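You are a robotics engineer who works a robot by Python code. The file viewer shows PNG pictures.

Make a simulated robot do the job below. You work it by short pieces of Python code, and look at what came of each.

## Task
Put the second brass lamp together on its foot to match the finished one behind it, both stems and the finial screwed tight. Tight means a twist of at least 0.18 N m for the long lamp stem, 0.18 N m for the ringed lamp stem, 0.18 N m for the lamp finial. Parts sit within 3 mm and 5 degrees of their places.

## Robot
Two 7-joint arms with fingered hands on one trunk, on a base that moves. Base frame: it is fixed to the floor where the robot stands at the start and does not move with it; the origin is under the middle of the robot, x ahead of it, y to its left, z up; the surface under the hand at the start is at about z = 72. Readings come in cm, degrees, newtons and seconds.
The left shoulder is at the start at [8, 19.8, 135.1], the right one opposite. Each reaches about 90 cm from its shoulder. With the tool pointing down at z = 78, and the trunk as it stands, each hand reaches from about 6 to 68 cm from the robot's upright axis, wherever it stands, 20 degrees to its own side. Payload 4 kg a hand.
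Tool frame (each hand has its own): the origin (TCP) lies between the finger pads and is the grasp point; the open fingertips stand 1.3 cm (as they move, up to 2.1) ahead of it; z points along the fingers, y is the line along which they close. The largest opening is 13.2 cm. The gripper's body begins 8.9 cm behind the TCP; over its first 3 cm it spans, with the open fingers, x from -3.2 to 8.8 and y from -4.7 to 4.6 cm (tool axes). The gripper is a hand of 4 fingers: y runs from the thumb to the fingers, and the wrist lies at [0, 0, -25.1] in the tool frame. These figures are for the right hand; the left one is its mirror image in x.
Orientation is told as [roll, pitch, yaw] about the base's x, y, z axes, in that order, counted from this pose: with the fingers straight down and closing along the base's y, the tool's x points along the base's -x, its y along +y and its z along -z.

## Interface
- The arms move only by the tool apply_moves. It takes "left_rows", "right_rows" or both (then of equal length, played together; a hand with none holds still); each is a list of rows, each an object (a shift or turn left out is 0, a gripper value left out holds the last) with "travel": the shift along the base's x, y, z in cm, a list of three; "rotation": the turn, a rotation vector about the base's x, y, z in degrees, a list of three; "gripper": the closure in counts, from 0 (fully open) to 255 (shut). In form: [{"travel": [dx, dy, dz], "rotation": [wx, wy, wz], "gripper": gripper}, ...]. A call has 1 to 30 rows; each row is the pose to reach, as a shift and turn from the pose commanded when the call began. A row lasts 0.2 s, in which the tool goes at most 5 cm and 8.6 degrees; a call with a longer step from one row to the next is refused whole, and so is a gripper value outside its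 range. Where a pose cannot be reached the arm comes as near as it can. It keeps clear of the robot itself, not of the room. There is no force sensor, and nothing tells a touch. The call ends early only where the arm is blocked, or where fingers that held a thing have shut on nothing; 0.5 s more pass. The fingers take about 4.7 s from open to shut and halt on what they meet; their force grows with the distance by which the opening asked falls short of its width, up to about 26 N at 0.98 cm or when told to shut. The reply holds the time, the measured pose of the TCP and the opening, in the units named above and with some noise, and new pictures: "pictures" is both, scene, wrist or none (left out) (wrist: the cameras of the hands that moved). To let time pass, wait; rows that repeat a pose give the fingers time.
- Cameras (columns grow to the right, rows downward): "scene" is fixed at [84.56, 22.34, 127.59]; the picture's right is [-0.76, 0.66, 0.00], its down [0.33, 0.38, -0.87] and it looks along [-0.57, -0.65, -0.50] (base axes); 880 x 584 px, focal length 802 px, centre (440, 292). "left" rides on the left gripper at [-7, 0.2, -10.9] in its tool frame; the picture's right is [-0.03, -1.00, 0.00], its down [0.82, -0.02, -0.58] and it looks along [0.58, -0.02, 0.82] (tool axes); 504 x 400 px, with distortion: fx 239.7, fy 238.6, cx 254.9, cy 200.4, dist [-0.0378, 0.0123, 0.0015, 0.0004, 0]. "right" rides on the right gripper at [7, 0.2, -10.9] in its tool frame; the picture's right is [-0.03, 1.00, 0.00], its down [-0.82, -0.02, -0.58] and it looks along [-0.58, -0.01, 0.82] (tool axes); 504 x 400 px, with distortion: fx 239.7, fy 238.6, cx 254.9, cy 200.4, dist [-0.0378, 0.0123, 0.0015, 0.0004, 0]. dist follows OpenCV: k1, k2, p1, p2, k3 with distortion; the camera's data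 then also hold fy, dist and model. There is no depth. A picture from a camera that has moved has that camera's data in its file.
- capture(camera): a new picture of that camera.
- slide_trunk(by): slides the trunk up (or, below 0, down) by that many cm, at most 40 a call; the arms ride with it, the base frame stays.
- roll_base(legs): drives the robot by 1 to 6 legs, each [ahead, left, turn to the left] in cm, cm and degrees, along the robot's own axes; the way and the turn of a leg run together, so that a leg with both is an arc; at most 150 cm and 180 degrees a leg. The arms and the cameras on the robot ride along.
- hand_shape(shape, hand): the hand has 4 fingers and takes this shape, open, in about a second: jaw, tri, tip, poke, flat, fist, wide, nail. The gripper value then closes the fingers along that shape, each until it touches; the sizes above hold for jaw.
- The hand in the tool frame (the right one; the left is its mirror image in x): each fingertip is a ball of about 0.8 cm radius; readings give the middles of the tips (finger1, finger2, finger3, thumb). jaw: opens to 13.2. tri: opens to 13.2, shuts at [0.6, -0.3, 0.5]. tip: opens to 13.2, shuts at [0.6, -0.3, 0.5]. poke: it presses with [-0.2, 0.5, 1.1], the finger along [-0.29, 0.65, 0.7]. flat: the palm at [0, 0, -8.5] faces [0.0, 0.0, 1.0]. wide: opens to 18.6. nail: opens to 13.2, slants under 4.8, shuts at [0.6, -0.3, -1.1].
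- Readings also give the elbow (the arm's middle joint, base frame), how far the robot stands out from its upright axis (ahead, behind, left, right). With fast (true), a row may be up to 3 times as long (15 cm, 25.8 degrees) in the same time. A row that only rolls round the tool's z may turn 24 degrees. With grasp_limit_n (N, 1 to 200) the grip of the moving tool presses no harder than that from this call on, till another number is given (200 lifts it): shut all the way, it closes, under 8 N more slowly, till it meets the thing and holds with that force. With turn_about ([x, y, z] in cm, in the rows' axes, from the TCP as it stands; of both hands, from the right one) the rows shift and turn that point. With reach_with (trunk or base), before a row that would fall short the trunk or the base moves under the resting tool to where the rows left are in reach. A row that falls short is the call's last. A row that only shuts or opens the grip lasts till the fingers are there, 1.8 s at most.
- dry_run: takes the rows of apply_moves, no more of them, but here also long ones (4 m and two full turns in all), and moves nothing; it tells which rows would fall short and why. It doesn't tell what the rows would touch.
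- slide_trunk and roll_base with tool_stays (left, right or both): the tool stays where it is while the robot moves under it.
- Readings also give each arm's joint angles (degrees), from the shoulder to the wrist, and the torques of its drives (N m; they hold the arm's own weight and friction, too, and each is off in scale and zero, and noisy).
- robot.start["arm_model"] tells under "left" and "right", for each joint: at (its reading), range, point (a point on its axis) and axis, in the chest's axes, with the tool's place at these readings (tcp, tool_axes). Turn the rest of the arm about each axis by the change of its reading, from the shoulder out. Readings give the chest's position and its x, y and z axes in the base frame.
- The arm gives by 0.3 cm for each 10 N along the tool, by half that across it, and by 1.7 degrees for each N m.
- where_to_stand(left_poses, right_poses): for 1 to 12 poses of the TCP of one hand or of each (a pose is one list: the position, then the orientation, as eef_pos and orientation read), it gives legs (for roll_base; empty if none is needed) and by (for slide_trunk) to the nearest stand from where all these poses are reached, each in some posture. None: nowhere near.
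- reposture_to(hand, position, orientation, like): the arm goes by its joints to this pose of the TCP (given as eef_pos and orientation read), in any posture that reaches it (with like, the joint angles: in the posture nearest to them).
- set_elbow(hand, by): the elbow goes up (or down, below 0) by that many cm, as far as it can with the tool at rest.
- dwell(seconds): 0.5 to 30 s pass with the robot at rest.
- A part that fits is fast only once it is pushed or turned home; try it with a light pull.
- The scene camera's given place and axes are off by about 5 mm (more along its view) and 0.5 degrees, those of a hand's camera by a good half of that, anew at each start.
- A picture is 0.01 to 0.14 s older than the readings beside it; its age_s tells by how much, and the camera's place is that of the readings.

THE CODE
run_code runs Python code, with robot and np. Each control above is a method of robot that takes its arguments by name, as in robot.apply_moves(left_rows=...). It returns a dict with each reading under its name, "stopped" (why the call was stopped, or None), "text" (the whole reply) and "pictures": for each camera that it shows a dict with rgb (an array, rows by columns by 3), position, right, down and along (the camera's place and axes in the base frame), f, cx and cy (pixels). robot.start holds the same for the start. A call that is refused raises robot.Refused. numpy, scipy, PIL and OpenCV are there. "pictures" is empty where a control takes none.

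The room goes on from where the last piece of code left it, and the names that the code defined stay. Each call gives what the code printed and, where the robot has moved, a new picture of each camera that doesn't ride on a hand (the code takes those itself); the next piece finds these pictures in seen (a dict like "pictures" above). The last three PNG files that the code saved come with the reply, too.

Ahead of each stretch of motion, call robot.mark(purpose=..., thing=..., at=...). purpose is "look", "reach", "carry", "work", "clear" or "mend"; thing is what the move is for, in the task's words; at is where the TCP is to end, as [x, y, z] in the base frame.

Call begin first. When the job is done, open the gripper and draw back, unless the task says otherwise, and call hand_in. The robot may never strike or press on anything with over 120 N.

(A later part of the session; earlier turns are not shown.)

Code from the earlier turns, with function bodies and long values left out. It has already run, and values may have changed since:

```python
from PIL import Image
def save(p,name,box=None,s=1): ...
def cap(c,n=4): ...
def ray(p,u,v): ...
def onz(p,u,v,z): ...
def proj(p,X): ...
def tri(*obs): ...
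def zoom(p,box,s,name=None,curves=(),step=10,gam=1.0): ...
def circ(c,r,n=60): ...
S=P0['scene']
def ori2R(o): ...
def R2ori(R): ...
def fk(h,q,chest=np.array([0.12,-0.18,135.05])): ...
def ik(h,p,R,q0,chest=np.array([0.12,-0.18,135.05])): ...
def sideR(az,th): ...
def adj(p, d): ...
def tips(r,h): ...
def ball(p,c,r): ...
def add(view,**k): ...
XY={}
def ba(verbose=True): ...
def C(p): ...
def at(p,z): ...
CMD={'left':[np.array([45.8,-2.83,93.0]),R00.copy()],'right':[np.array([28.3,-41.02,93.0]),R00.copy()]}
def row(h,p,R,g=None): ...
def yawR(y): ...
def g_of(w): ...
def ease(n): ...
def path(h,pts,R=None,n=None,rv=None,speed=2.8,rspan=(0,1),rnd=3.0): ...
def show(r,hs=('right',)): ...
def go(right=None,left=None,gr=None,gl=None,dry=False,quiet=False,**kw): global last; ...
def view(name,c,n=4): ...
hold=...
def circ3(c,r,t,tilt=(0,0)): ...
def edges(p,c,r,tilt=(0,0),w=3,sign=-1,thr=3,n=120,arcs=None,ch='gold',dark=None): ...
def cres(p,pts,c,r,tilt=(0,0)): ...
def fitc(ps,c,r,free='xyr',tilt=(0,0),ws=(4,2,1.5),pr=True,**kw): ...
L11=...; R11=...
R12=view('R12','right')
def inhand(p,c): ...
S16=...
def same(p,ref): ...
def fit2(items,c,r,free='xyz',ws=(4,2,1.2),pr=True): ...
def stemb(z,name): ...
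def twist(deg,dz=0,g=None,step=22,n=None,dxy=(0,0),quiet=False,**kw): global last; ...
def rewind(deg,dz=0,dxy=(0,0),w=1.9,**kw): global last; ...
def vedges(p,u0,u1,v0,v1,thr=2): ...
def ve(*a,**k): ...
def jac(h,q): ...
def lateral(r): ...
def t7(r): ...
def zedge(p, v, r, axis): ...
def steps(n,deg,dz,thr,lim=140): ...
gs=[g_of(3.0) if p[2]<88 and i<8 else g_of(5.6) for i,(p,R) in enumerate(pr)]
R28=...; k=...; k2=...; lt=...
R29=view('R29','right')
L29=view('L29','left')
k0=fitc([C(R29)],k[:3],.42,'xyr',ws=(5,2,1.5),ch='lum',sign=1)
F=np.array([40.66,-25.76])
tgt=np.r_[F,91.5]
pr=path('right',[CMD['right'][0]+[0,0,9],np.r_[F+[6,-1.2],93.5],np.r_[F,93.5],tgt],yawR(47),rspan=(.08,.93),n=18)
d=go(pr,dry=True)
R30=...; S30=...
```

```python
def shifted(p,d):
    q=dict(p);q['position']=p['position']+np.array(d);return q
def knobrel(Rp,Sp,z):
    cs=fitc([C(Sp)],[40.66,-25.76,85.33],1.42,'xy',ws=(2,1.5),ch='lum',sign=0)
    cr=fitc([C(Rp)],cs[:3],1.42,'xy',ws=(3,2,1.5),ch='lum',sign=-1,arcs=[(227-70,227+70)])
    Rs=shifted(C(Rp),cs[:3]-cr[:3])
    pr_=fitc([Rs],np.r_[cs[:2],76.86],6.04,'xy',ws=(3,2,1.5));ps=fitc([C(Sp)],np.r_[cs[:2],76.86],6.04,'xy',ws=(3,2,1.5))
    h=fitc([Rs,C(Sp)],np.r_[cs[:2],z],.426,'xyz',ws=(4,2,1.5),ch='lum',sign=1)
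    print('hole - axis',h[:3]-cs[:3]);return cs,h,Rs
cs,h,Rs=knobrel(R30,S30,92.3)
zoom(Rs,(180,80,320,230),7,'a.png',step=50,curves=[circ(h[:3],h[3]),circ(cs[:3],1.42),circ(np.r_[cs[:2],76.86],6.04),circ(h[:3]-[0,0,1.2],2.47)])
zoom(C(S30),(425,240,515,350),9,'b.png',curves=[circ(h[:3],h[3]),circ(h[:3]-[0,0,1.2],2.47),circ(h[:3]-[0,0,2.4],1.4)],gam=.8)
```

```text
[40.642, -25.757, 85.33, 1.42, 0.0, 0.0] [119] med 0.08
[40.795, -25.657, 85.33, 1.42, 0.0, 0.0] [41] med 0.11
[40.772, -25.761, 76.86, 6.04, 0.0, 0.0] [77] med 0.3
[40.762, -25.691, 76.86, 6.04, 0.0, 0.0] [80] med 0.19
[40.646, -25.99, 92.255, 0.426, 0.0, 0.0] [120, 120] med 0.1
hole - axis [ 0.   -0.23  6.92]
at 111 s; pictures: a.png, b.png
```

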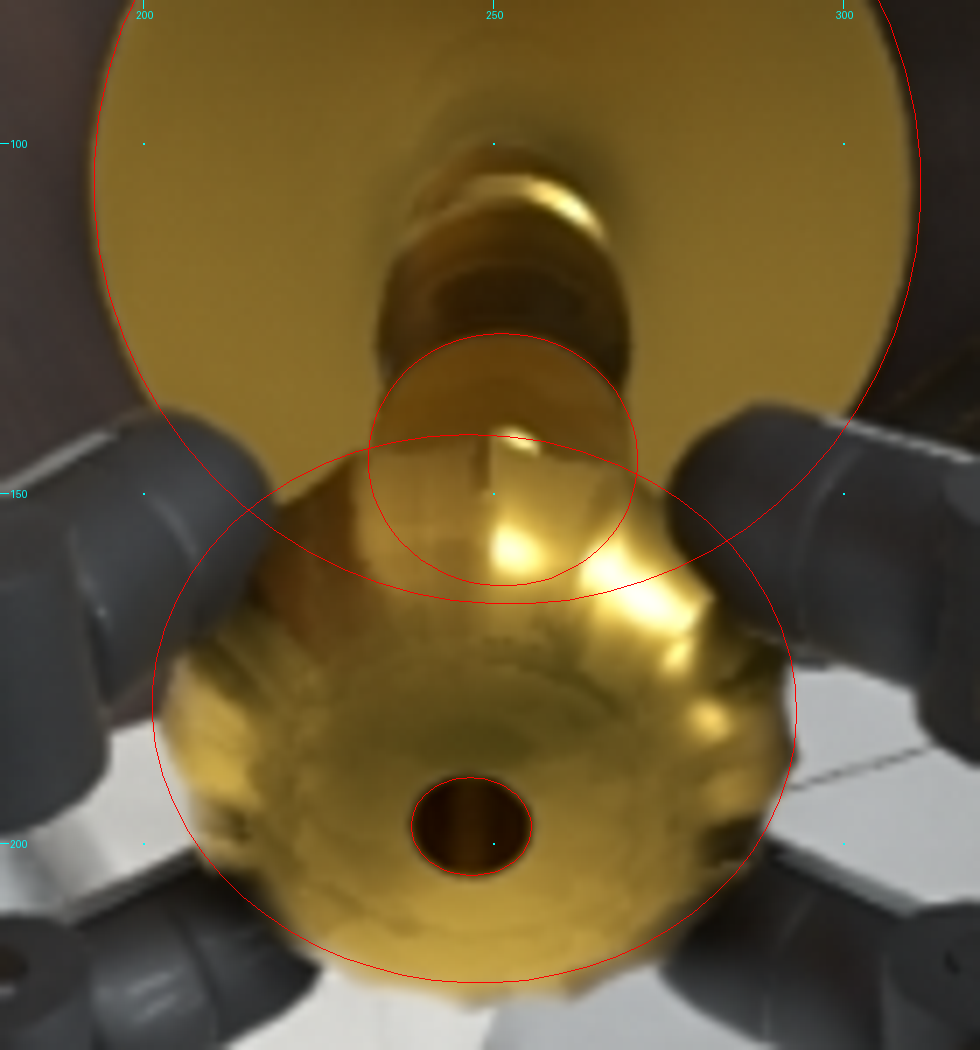

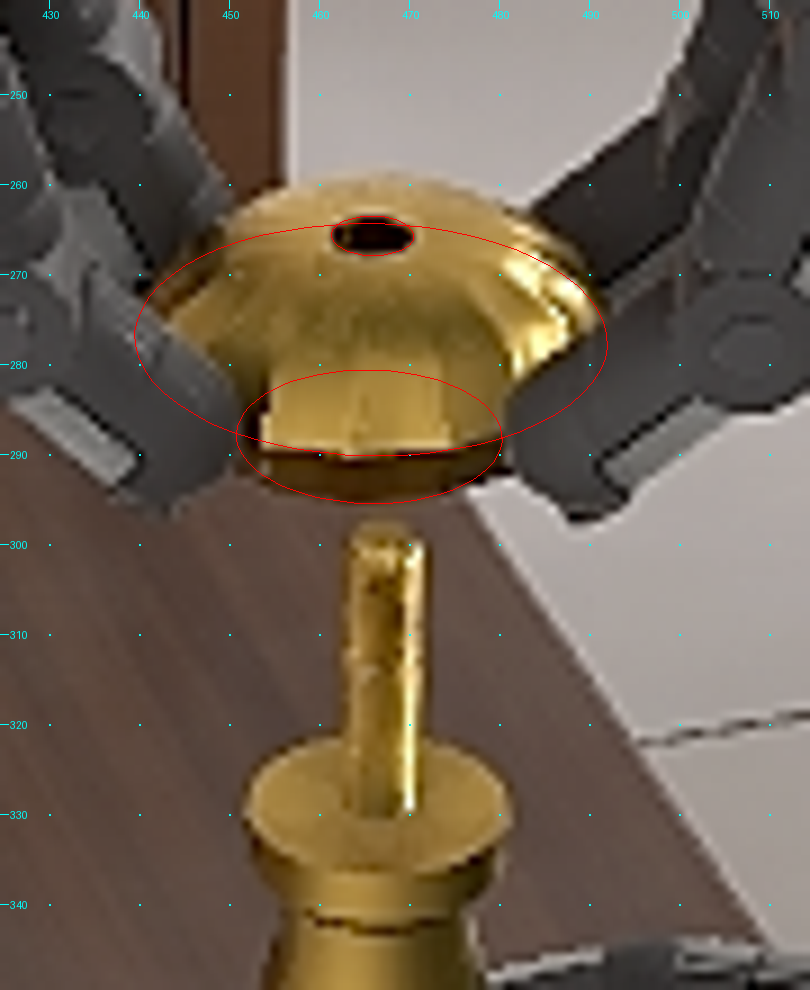

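```python
r=go(path('right',[CMD['right'][0]+[-.01,.19,-.85]],n=3))
R31=view('R31','right');S31=view('S31','scene',8)
cs,h,Rs=knobrel(R31,S31,91.45)
e=h[:2]-cs[:2]
if np.linalg.norm(e)<.14:
    r=go(path('right',[CMD['right'][0]+np.r_[-e*.8,-.2],CMD['right'][0]+np.r_[-e*.8,-1.0]],n=4))
    R31=view('R31','right');S31=view('S31','scene',8)
    cs,h,Rs=knobrel(R31,S31,90.45)
zoom(Rs,(180,80,320,230),7,'a.png',step=50,curves=[circ(h[:3],h[3]),circ(cs[:3],1.42),circ(np.r_[cs[:2],76.86],6.04),circ(h[:3]-[0,0,1.2],2.47)])
zoom(C(S31),(425,240,515,350),9,'b.png',curves=[circ(h[:3],h[3]),circ(h[:3]-[0,0,1.2],2.47),circ(h[:3]-[0,0,2.4],1.4)],gam=.8)
```

```text
t 112.6 stopped None chest [0.28, -0.35, 135.12]
right [40.66, -25.62, 90.69] [0.1, -0.2, 46.8] cmd [ 40.65 -25.57  90.65] [ 0.  0. 47.] w 3.14
  tips [[1.83, 2.01, 0.51], [-1.76, 1.95, 0.43], [-1.8, -2.24, 0.41], [1.9, -2.28, 0.44]]
  q [10.2, -39.8, 78.9, 66.3, 131.0, 133.3, -16.1] tau [0.12, 5.9, 13.24, 7.9, 0.0, -0.03, -0.03]
[40.641, -25.757, 85.33, 1.42, 0.0, 0.0] [119] med 0.09
[40.695, -25.627, 85.33, 1.42, 0.0, 0.0] [37] med 0.09
[40.702, -25.78, 76.86, 6.04, 0.0, 0.0] [74] med 0.09
[40.765, -25.691, 76.86, 6.04, 0.0, 0.0] [78] med 0.2
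[40.701, -25.827, 91.461, 0.426, 0.0, 0.0] [120, 120] med 0.19
hole - axis [ 0.06 -0.07  6.13]
t 113.9 stopped None chest [0.27, -0.37, 135.12]
right [40.66, -25.48, 89.77] [0.1, -0.2, 46.8] cmd [ 40.6  -25.51  89.65] [ 0.  0. 47.] w 3.15
  tips [[1.76, 2.04, 0.47], [-1.76, 1.95, 0.43], [-1.8, -2.24, 0.41], [1.9, -2.28, 0.44]]
  q [10.0, -39.3, 77.0, 66.6, 132.2, 131.6, -14.8] tau [-0.04, 6.67, 12.76, 7.85, 0.37, 0.17, 0.03]
[40.641, -25.754, 85.33, 1.42, 0.0, 0.0] [116] med 0.08
[40.595, -25.561, 85.33, 1.42, 0.0, 0.0] [38] med 0.1
[40.716, -25.793, 76.86, 6.04, 0.0, 0.0] [75] med 0.09
[40.763, -25.692, 76.86, 6.04, 0.0, 0.0] [80] med 0.19
[40.659, -25.729, 90.579, 0.426, 0.0, 0.0] [120, 120] med 0.19
hole - axis [0.02 0.03 5.25]
at 114 s; pictures: scene, a.png, b.png
```

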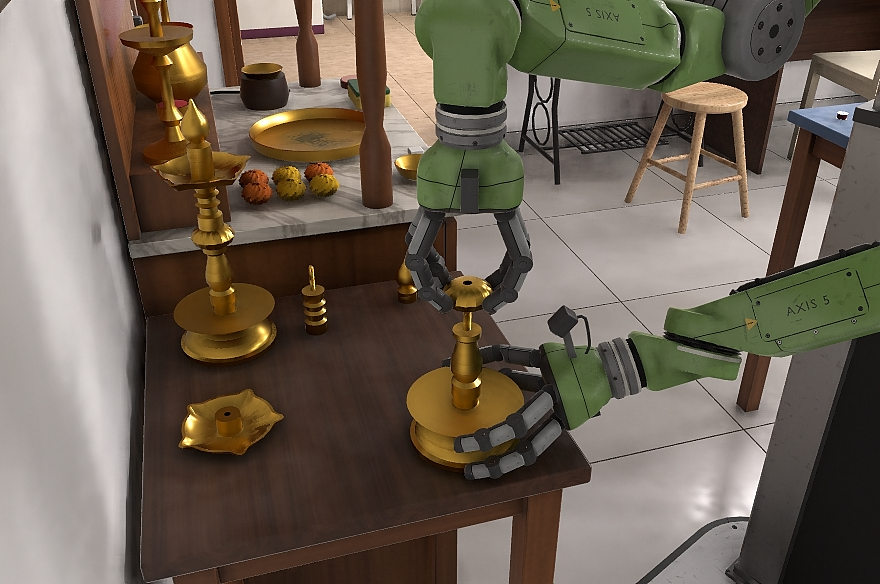

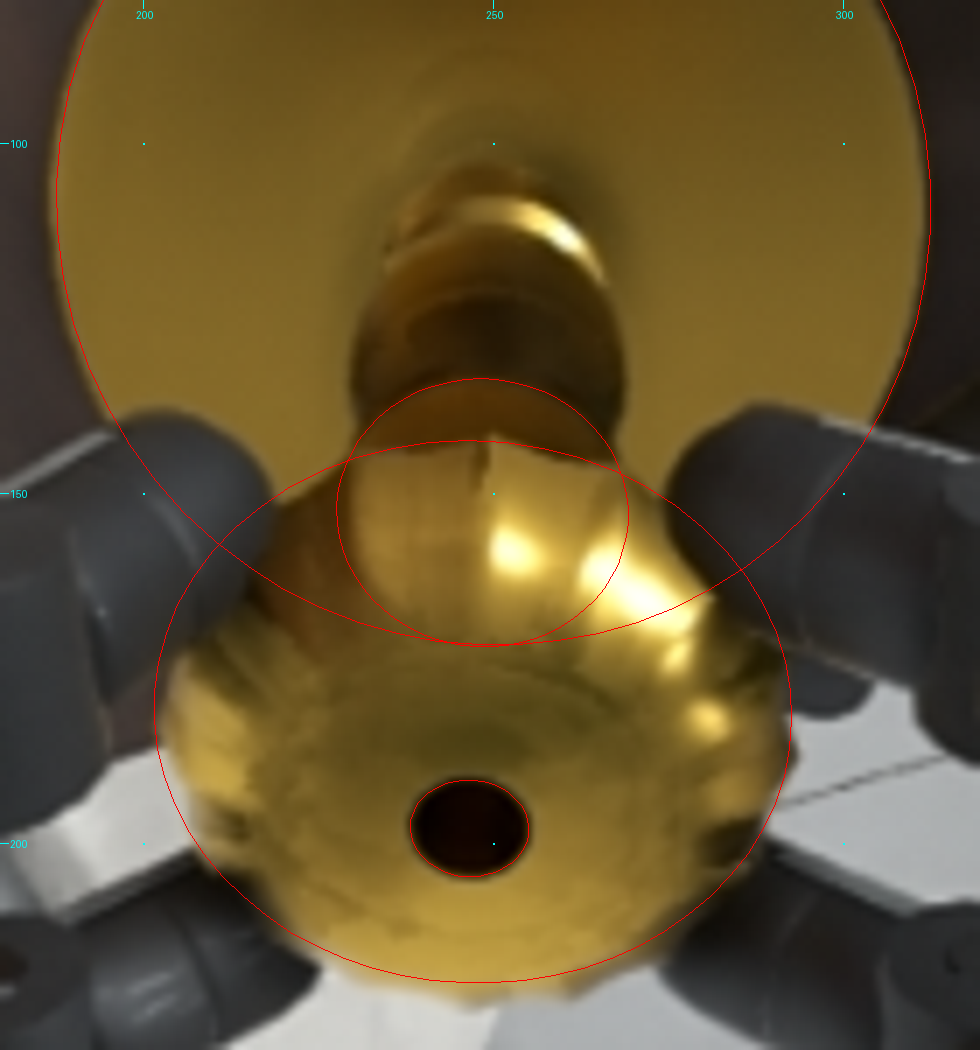

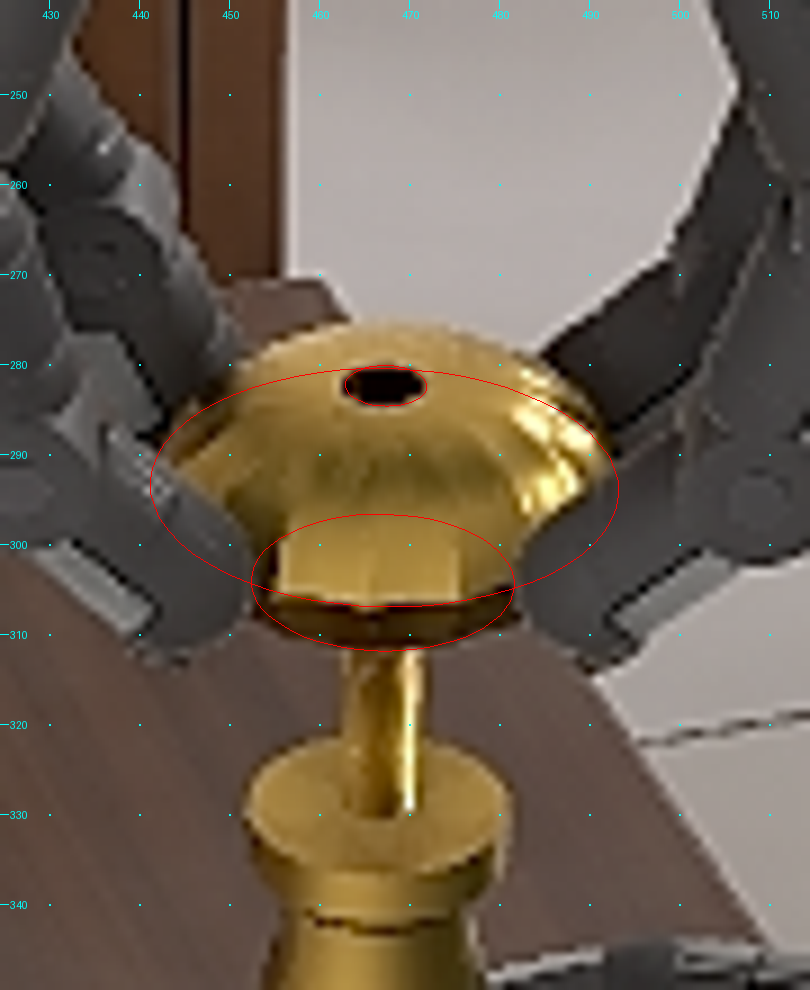

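```python
r=go(path('right',[CMD['right'][0]+[0,-.06,-2.88]],n=6))
R32=view('R32','right');S32=view('S32','scene',8)
zoom(C(R32),(180,100,320,240),6,'a.png',step=50)
zoom(C(S32),(425,260,515,370),9,'b.png',curves=[circ(cs[:3]+[0,0,1.2],2.47),circ(cs[:3]+[0,0,2.4],.43)],gam=.8)
rg=[circ(at('ring',z),rr) for z,rr in [(77.8,1.42),(76.9,1.42),(72,1.3)]]
im=Image.new('RGB',(1500,1080));im.paste(zoom(C(S16),(290,255,340,345),12,gam=.6,curves=rg),(0,0));im.paste(zoom(C(L11),(412,0,487,90),12,gam=.6),(600,0));im.save('c.png')
```

```text
t 115.6 stopped None chest [0.24, -0.33, 135.13]
right [40.59, -25.64, 87.04] [0.1, -0.2, 46.8] cmd [ 40.6  -25.57  86.77] [ 0.  0. 47.] w 3.12
  tips [[1.76, 2.04, 0.47], [-1.76, 1.95, 0.43], [-1.8, -2.24, 0.41], [1.88, -2.25, 0.33]]
  q [10.0, -37.1, 71.5, 66.8, 135.6, 126.2, -11.4] tau [-0.41, 5.01, 10.93, 6.64, 0.15, -0.01, 0.05]
at 116 s; pictures: scene, a.png, b.png, c.png
```

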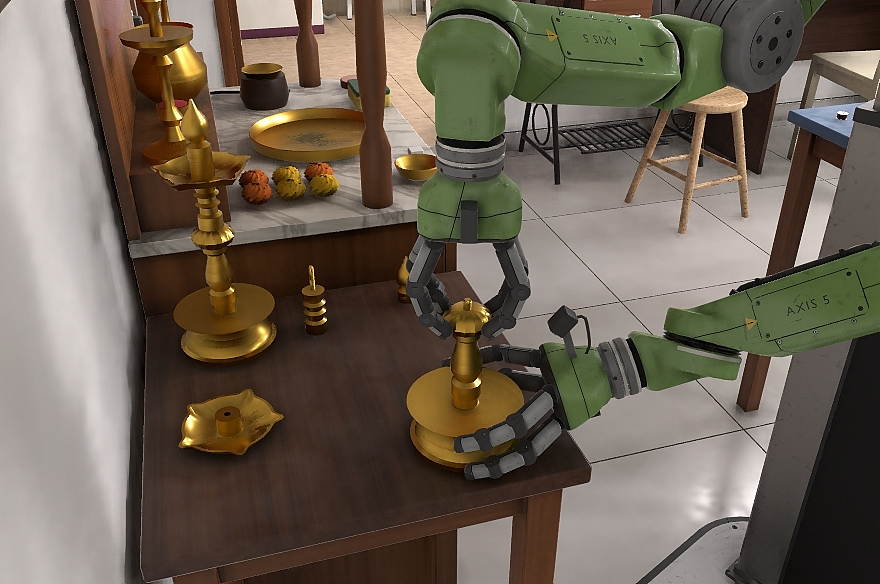

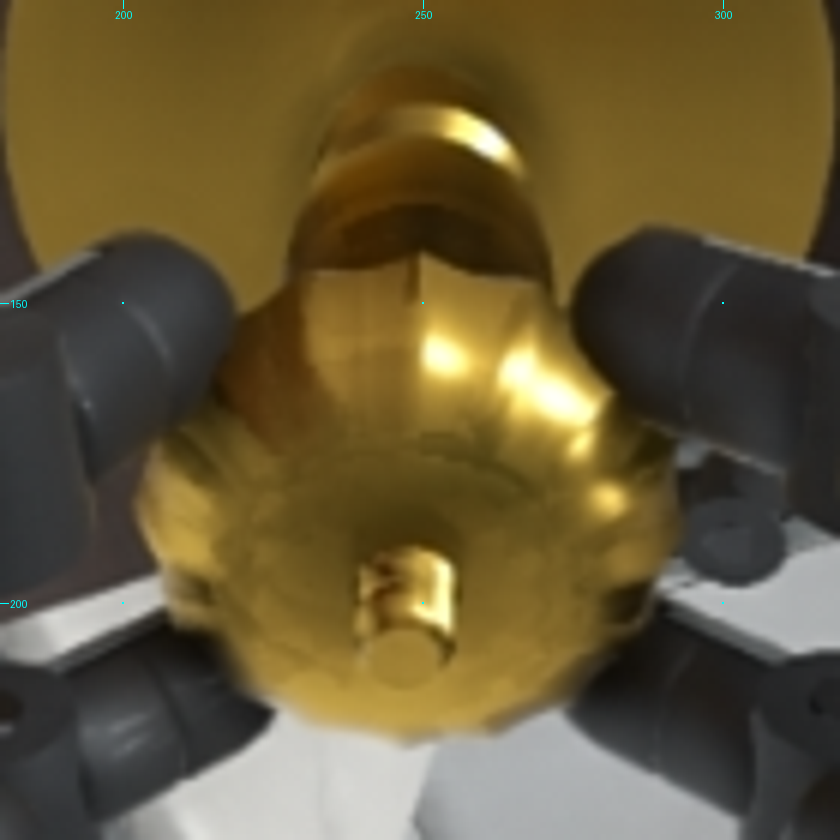

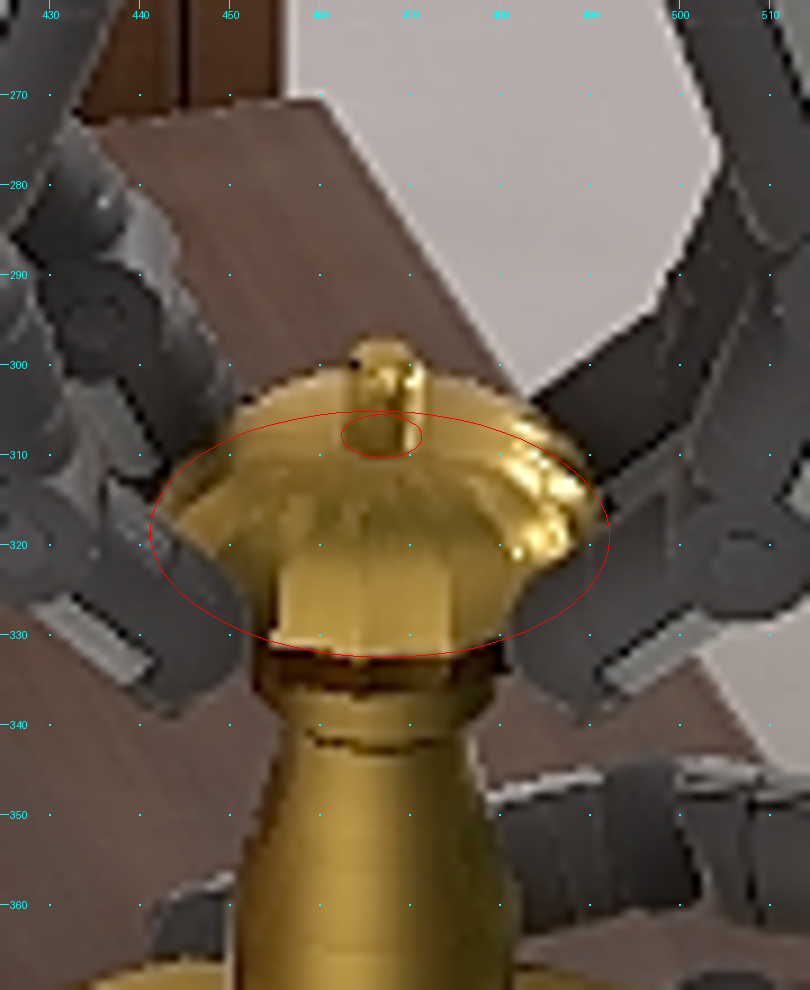

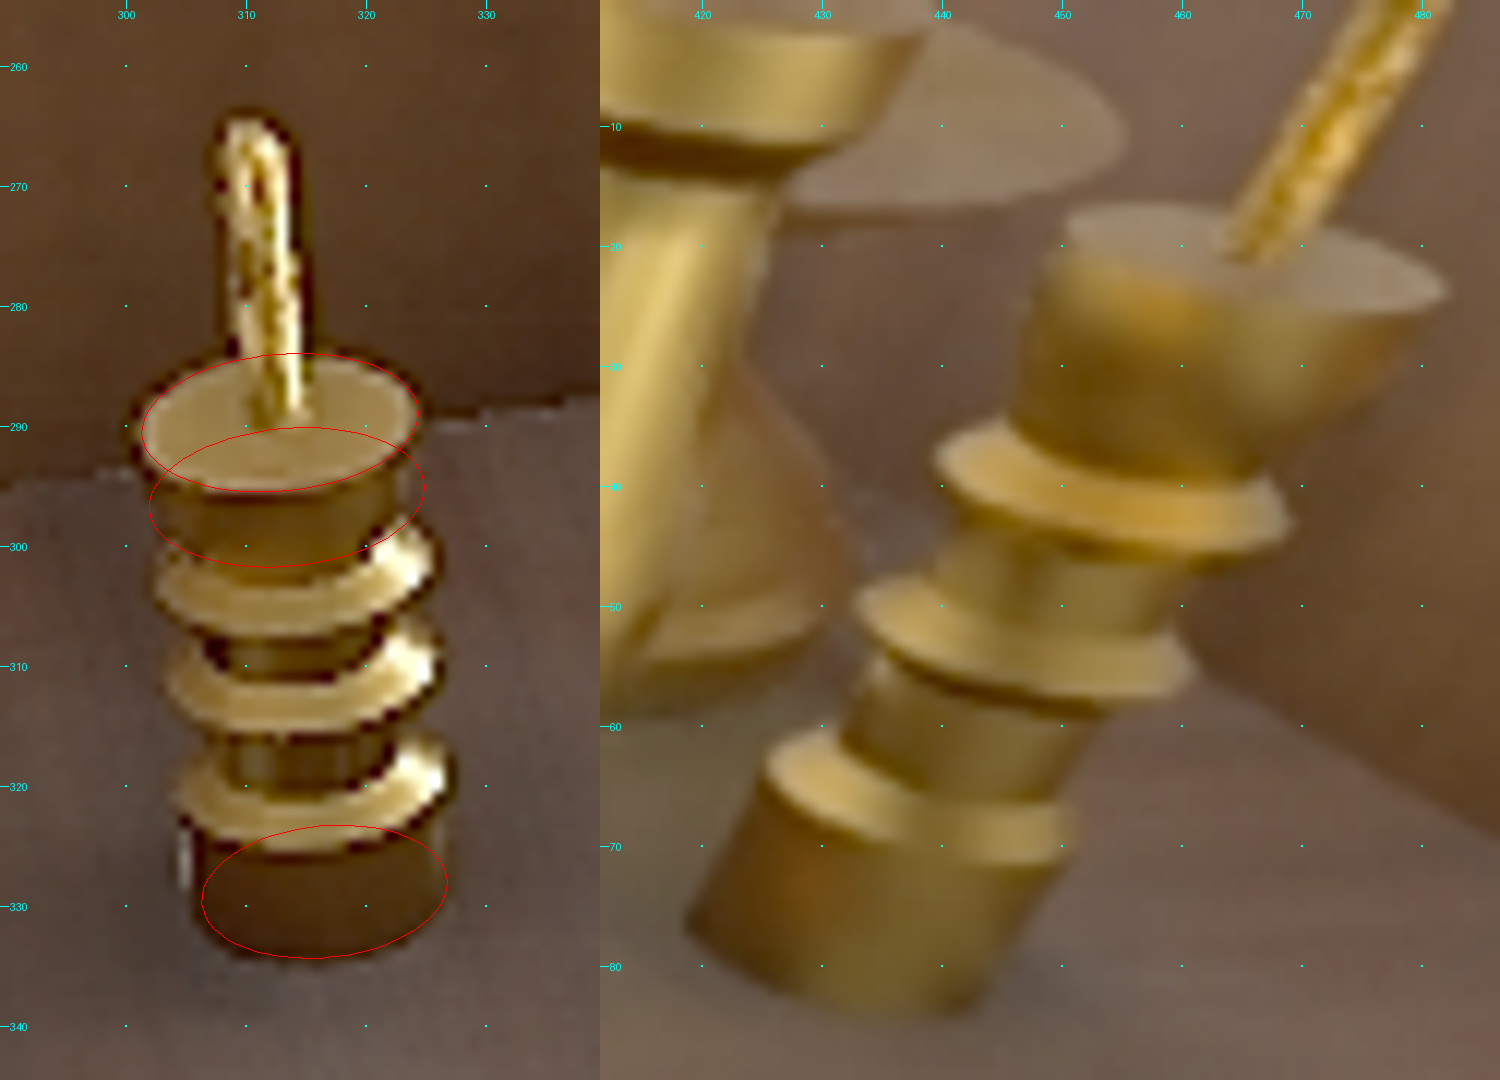

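```python
rf=fitc([C(R11),C(S16)],[50.9,-58.3,76.87],6.04,'xyz',ws=(6,3,1.5),ch='lum',sign=0)
rt=fitc([C(R11),C(R12),C(S16)],at('ring',77.8),1.42,'xyzr',ws=(6,3,1.5),ch='lum')
REF=rf[:2]
def handpts(w):
    y=w/2+.8;P=[]
    for sx in(-1.8,1.8):
        for sy in(-1,1):
            ch=np.array([[sx,sy*y,.5],[sx,sy*(y+1.35),-1.0],[sx,sy*(3.6+.45*y),-4.4],[sx,sy*3.0,-8.5]])
            for a,b in zip(ch[:-1],ch[1:]):
                for t in np.linspace(0,1,5): P.append(np.r_[a+(b-a)*t,.85 if a[2]>0 and t<.6 else 1.25])
    for z in np.linspace(-9,-13,4):
        for x in(-2.5,0,2.5):
            for yy in(-3.7,0,3.7): P.append([x,yy,z,1])
        P.append([-4.5,0,z,1.2])
    for z in np.linspace(-14,-27,8): P.append([0,0,z,4])
    P+= [[7.6,.2,-11.8,2.0],[6,0,-14,1]]
    return np.array(P)
def cylD(X,c,r,z0,z1):
    a=np.linalg.norm(X[:,:2]-c,axis=1)-r;b=np.maximum(z0-X[:,2],X[:,2]-z1)
    return np.where((a<0)&(b<0),np.maximum(a,b),np.hypot(np.maximum(a,0),np.maximum(b,0)))
OBS={'refplate':(REF,6.05,72,76.95),'refstem':(REF,2.5,77,102.6),'refbowl':(REF,5.9,93.5,95.8),'new':(F,2.5,72,88.8),'fin':(XY['fin'],1.6,72,78.6),'lcam':(np.array([33.3,-20.2]),2,82,87.6)}
def clear(ps,w,skip=()):
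    H=handpts(w);out={}
    for k,o in OBS.items():
        if k not in skip: out[k]=round(float(min((cylD(p+H[:,:3]@R.T,*o)-H[:,3]).min() for p,R in ps)),2)
    return out
for y in [47,80,90,100,110,120]:
    R=yawR(y);p=np.r_[rt[:2],75.8]-R[:,0]*1.82;print(y,p,clear([(p,R)],4.0))
zoom(C(S),(140,90,270,240),8,'a.png',gam=.8,curves=[circ(np.r_[REF,95.3],5.7),circ(np.r_[REF,86.53],2.47),circ(np.r_[REF,102.4],.15),circ(np.r_[REF,95.93],1.3)])
```

```text
[50.871, -58.233, 76.883, 6.04, 0.0, 0.0] [56, 111] med 0.25
[41.241, -53.349, 77.773, 1.404, 0.0, 0.0] [61, 120, 115] med 0.09
47 [ 42.48 -52.02  75.8 ] {'refplate': -1.05, 'refstem': 1.8, 'refbowl': 0.54, 'new': 17.88, 'fin': 7.4, 'lcam': 24.85}
80 [ 41.56 -51.56  75.8 ] {'refplate': -0.36, 'refstem': 2.57, 'refbowl': 1.56, 'new': 17.73, 'fin': 6.08, 'lcam': 25.2}
90 [ 41.24 -51.53  75.8 ] {'refplate': 0.05, 'refstem': 3.09, 'refbowl': 1.83, 'new': 17.58, 'fin': 6.11, 'lcam': 24.78}
100 [ 40.92 -51.56  75.8 ] {'refplate': 0.6, 'refstem': 3.77, 'refbowl': 2.08, 'new': 17.67, 'fin': 5.51, 'lcam': 24.58}
110 [ 40.62 -51.64  75.8 ] {'refplate': 1.24, 'refstem': 3.37, 'refbowl': 2.29, 'new': 18.01, 'fin': 5.05, 'lcam': 24.62}
120 [ 40.33 -51.77  75.8 ] {'refplate': 1.93, 'refstem': 2.42, 'refbowl': 2.46, 'new': 18.47, 'fin': 4.87, 'lcam': 24.89}
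at 116 s; pictures: a.png
```

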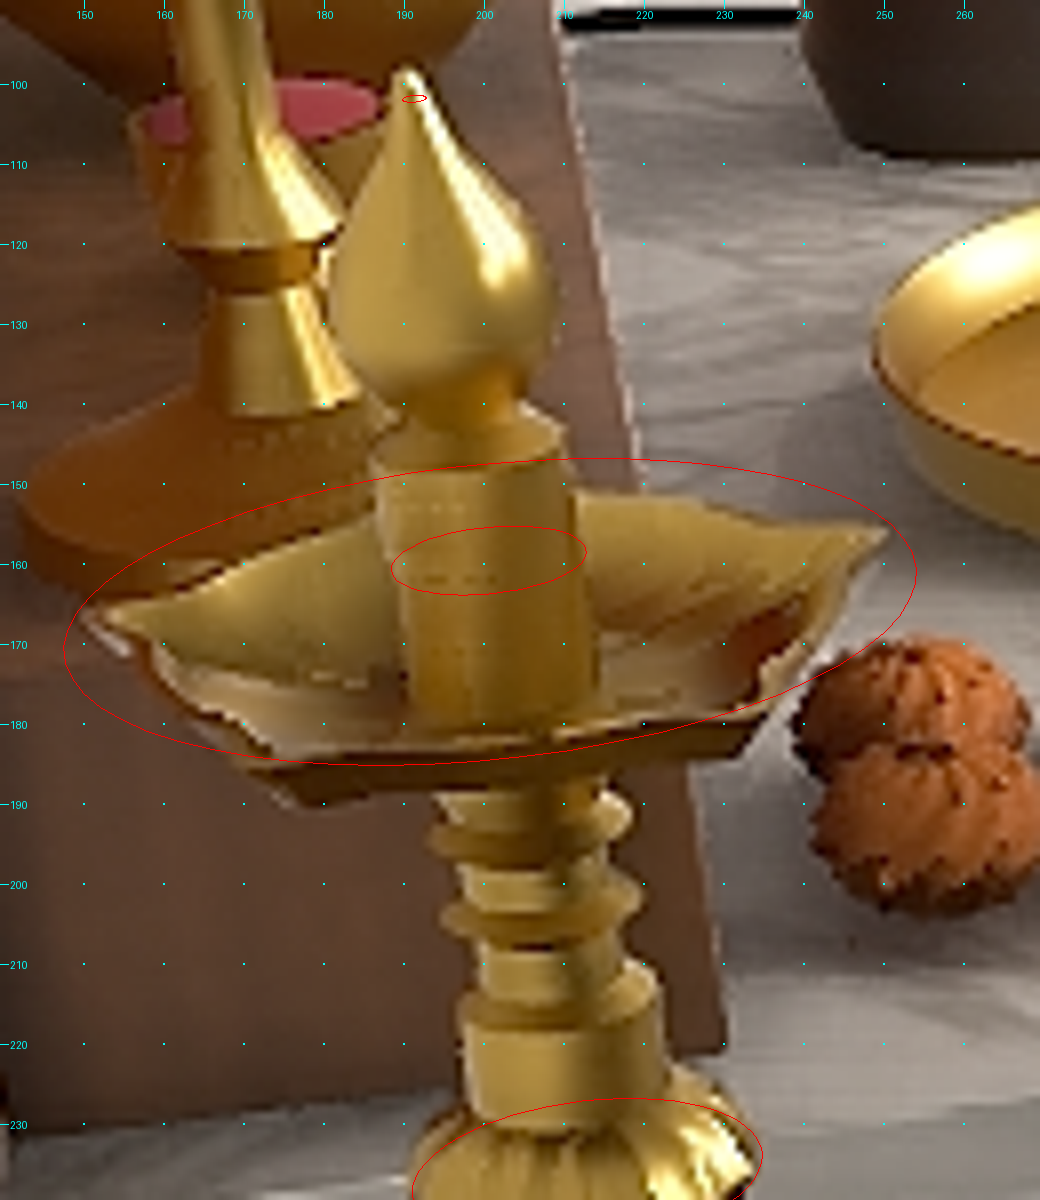

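```python
Rg=yawR(115);pg=np.r_[rt[:2],75.78]-Rg[:,0]*1.85;pre=pg-Rg[:,0]*3.5+[0,0,.6]
pr=path('right',[CMD['right'][0]*[1,1,0]+[0,0,91.8],[40,-32,91.3],pre-Rg[:,0]*3+[0,0,2],pre],Rg,rspan=(.1,.9),n=16,rnd=2.2)
print(clear(pr[4:],4.6),clear([(pre+(pg-pre)*t,Rg) for t in np.linspace(0,1,5)],4.0))
d=go(pr,dry=True)
if 'every row' in d['text']:
    robot.mark(purpose='clear',thing='fluted lamp knob',at=[40.6,-25.6,91.5])
    r=go(hold('right'),gr=g_of(4.8),quiet=True,grasp_limit_n=200)
    robot.mark(purpose='reach',thing='ringed lamp stem',at=list(map(float,pg)))
    r=go(pr,gr=[g_of(4.8)]*6+[g_of(4.0)]*10)
    R33=view('R33','right');S33=view('S33','scene',8)
    a=fitc([C(R33)],rt[:3],1.405,'xyz',ws=(8,4,1.5),ch='lum');print(inhand(R33,a[:3]))
    zoom(C(R33),(0,0,504,400),3,'a.png',step=50,curves=[circ(a[:3],1.405)])
    zoom(C(S33),(425,270,515,370),9,'b.png',curves=[circ(cs[:3]+[0,0,1.2],2.47),circ(cs[:3]+[0,0,3.4],.32)],gam=.8)
```

```text
{'refplate': 4.96, 'refstem': 4.78, 'refbowl': 4.19, 'new': 1.33, 'fin': 4.01, 'lcam': 5.66} {'refplate': 1.61, 'refstem': 2.89, 'refbowl': 2.41, 'new': 15.3, 'fin': 4.19, 'lcam': 21.31}
16 every row is in reach
right fingertips at the last pose, as now bent (base frame): [[38.0, -50.9, 76.1], [36.5, -47.7, 76.1], [40.3, -45.9, 76.1], [41.8, -49.2, 76.1]]
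t 120.8 stopped None chest [0.29, -0.23, 135.07]
right [39.09, -48.46, 76.42] [0.3, -0.1, 115.1] cmd [ 38.98 -48.5   76.38] [  0.   0. 115.] w 4.01
  tips [[1.79, 2.8, 0.45], [-1.78, 2.74, 0.54], [-1.75, -2.76, 0.54], [1.88, -2.77, 0.45]]
  q [42.7, -8.4, 55.6, 34.6, 149.8, 98.2, -97.7] tau [-0.12, 10.19, 12.72, 6.86, -0.01, -0.14, 0.03]
[41.164, -53.478, 77.749, 1.405, 0.0, 0.0] [120] med 0.09
[ 5.32  0.05 -1.39]
at 121 s; pictures: scene, a.png, b.png
```

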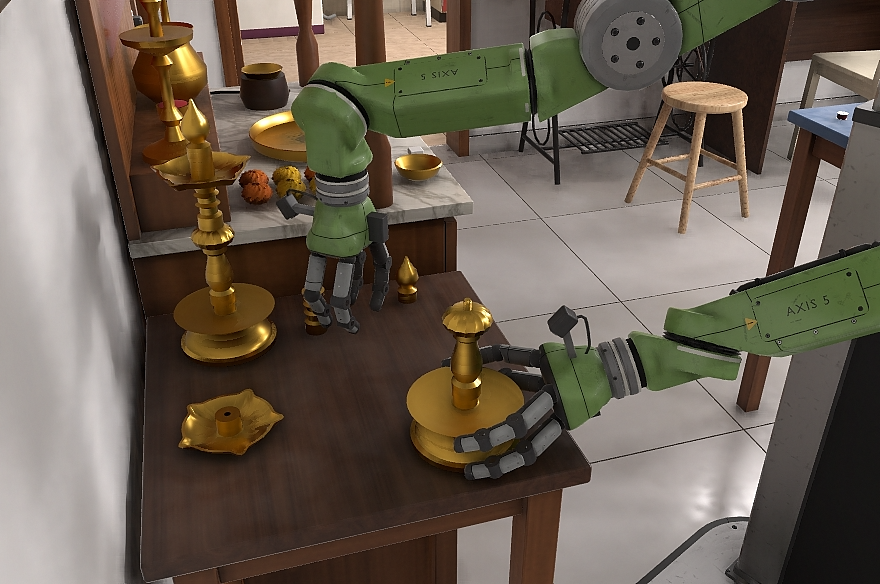

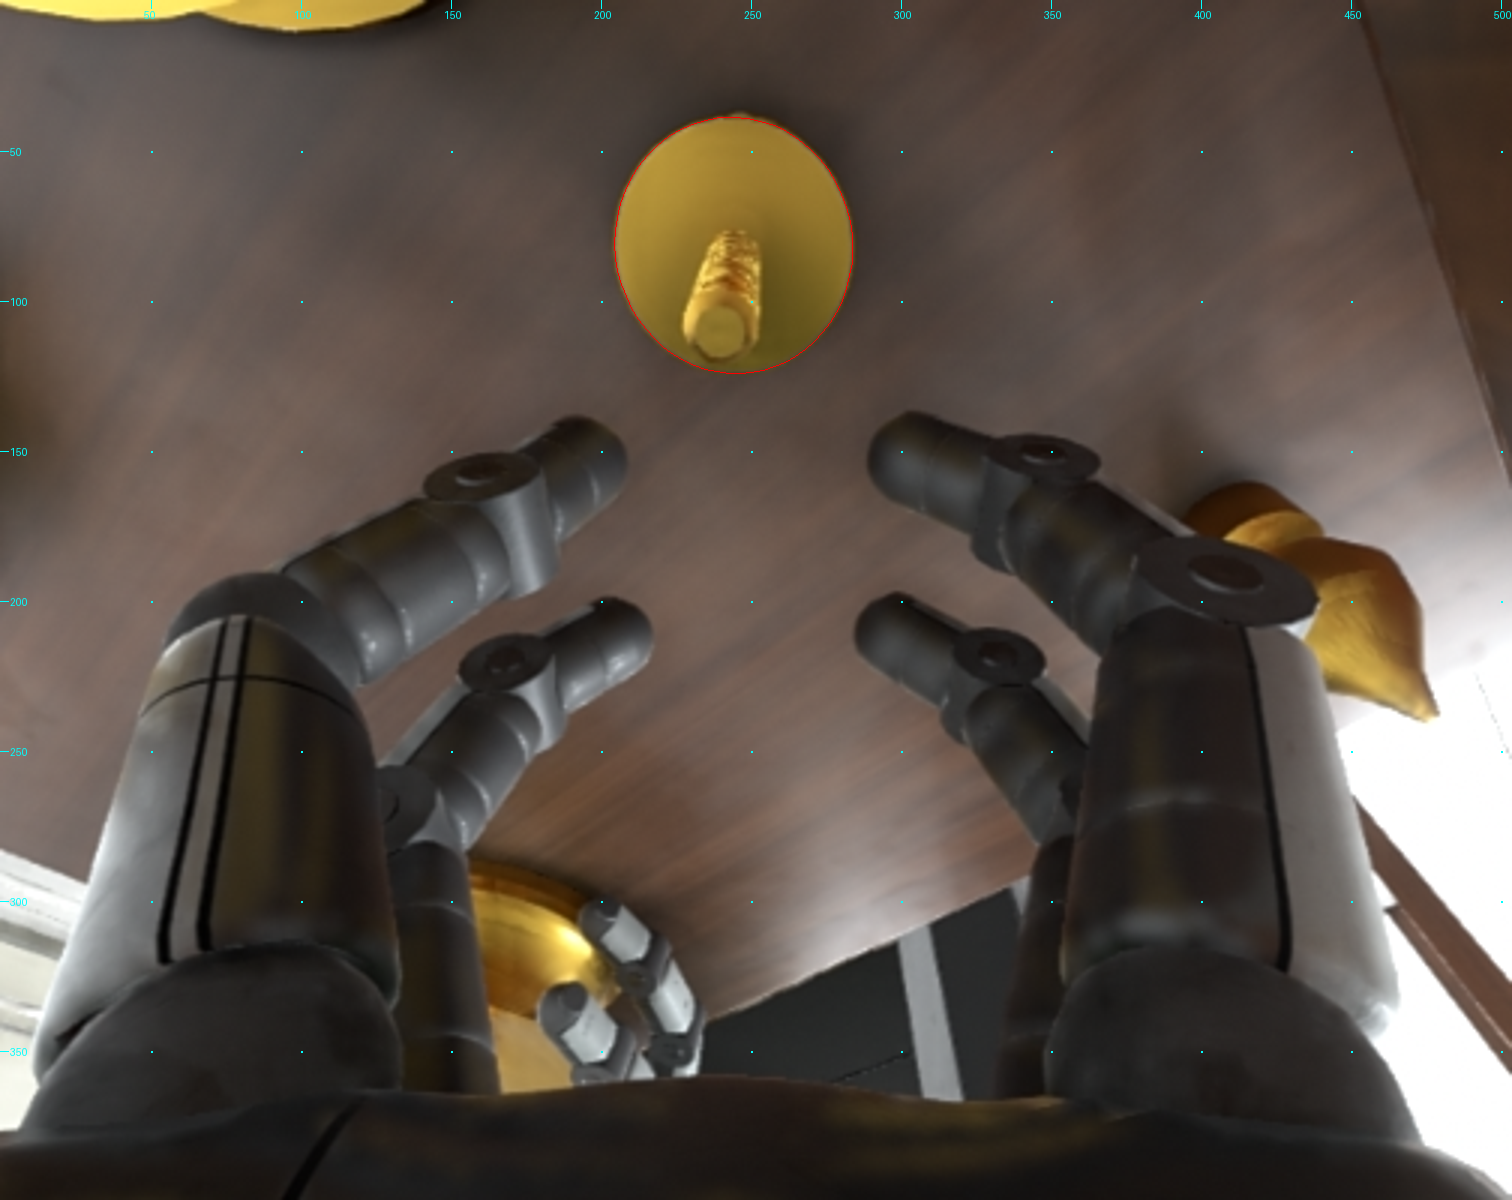

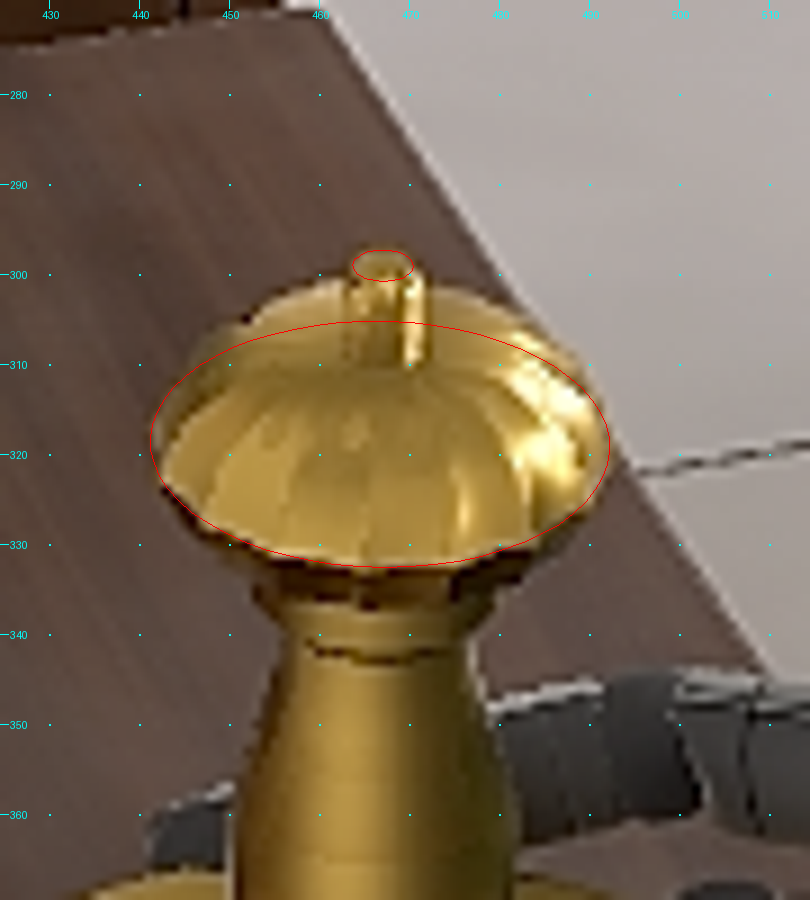

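```python
r=go(path('right',[CMD['right'][0]+Rg@[3.55,.05,.57]],n=4),gr=g_of(3.8))
R34=view('R34','right');a=fitc([C(R34)],rt[:3],1.405,'xyz',ws=(8,4,1.5),ch='lum');ih=inhand(R34,a[:3]);print(ih)
if abs(ih[0]-1.77)<.2 and abs(ih[1])<.25:
    r=go(path('right',[CMD['right'][0]+Rg@[ih[0]-1.77,ih[1],0]],n=1)*2,gr=255)
    R35=view('R35','right');a0=fitc([C(R35)],rt[:3],1.405,'xyz',ws=(8,4,1.5),ch='lum');print(inhand(R35,a0[:3]))
    t0=fitc([C(R35)],a0[:3]+[0,0,3.4],.21,'xyr',ws=(8,4,1.5),ch='lum',sign=0);print(inhand(R35,t0[:3]))
    im=Image.new('RGB',(1600,880));im.paste(zoom(C(R34),(150,90,350,310),4,step=50,curves=[circ(a[:3],1.405),circ(a[:3]+[0,0,3.4],.21),circ(a[:3]-[0,0,4.5],1.405)]),(0,0))
    im.paste(zoom(C(R35),(150,90,350,310),4,step=50,curves=[circ(a0[:3],1.405),circ(a0[:3]+[0,0,3.4],.21),circ(a0[:3]-[0,0,4.5],1.405)]),(800,0));im.save('a.png')
```

```text
t 122.1 stopped None chest [0.31, -0.25, 135.07]
right [40.36, -51.62, 75.9] [0.3, -0.1, 115.1] cmd [ 40.43 -51.74  75.81] [  0.   0. 115.] w 3.69
  tips [[1.78, 2.59, 0.52], [-1.78, 2.74, 0.54], [-1.8, -2.69, 0.47], [1.8, -2.69, 0.61]]
  q [44.4, 2.0, 48.5, 29.1, 151.1, 95.1, -98.1] tau [0.13, 11.99, 12.42, 6.76, 0.08, -0.1, 0.01]
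[41.1, -53.278, 77.793, 1.405, 0.0, 0.0] [110] med 0.09
[ 1.87  0.   -1.91]
t 124.4 stopped None chest [0.29, -0.24, 135.07]
right [40.48, -51.7, 75.84] [0.3, 0.0, 115.0] cmd [ 40.48 -51.83  75.81] [  0.   0. 115.] w 1.3
  tips [[1.79, 1.69, 0.55], [-1.86, 0.63, 0.54], [-1.82, -0.54, 0.49], [1.84, -1.65, 0.51]]
  q [44.4, 2.4, 48.1, 28.9, 151.2, 94.9, -97.9] tau [-0.07, 11.99, 12.08, 6.27, -0.04, 0.02, 0.01]
[41.172, -53.418, 77.698, 1.405, 0.0, 0.0] [117] med 0.09
[ 1.77  0.08 -1.95]
[41.121, -53.483, 81.098, 0.221, 0.0, 0.0] [68] med 0.37
[ 1.81  0.16 -5.35]
at 124 s; pictures: scene, a.png
```

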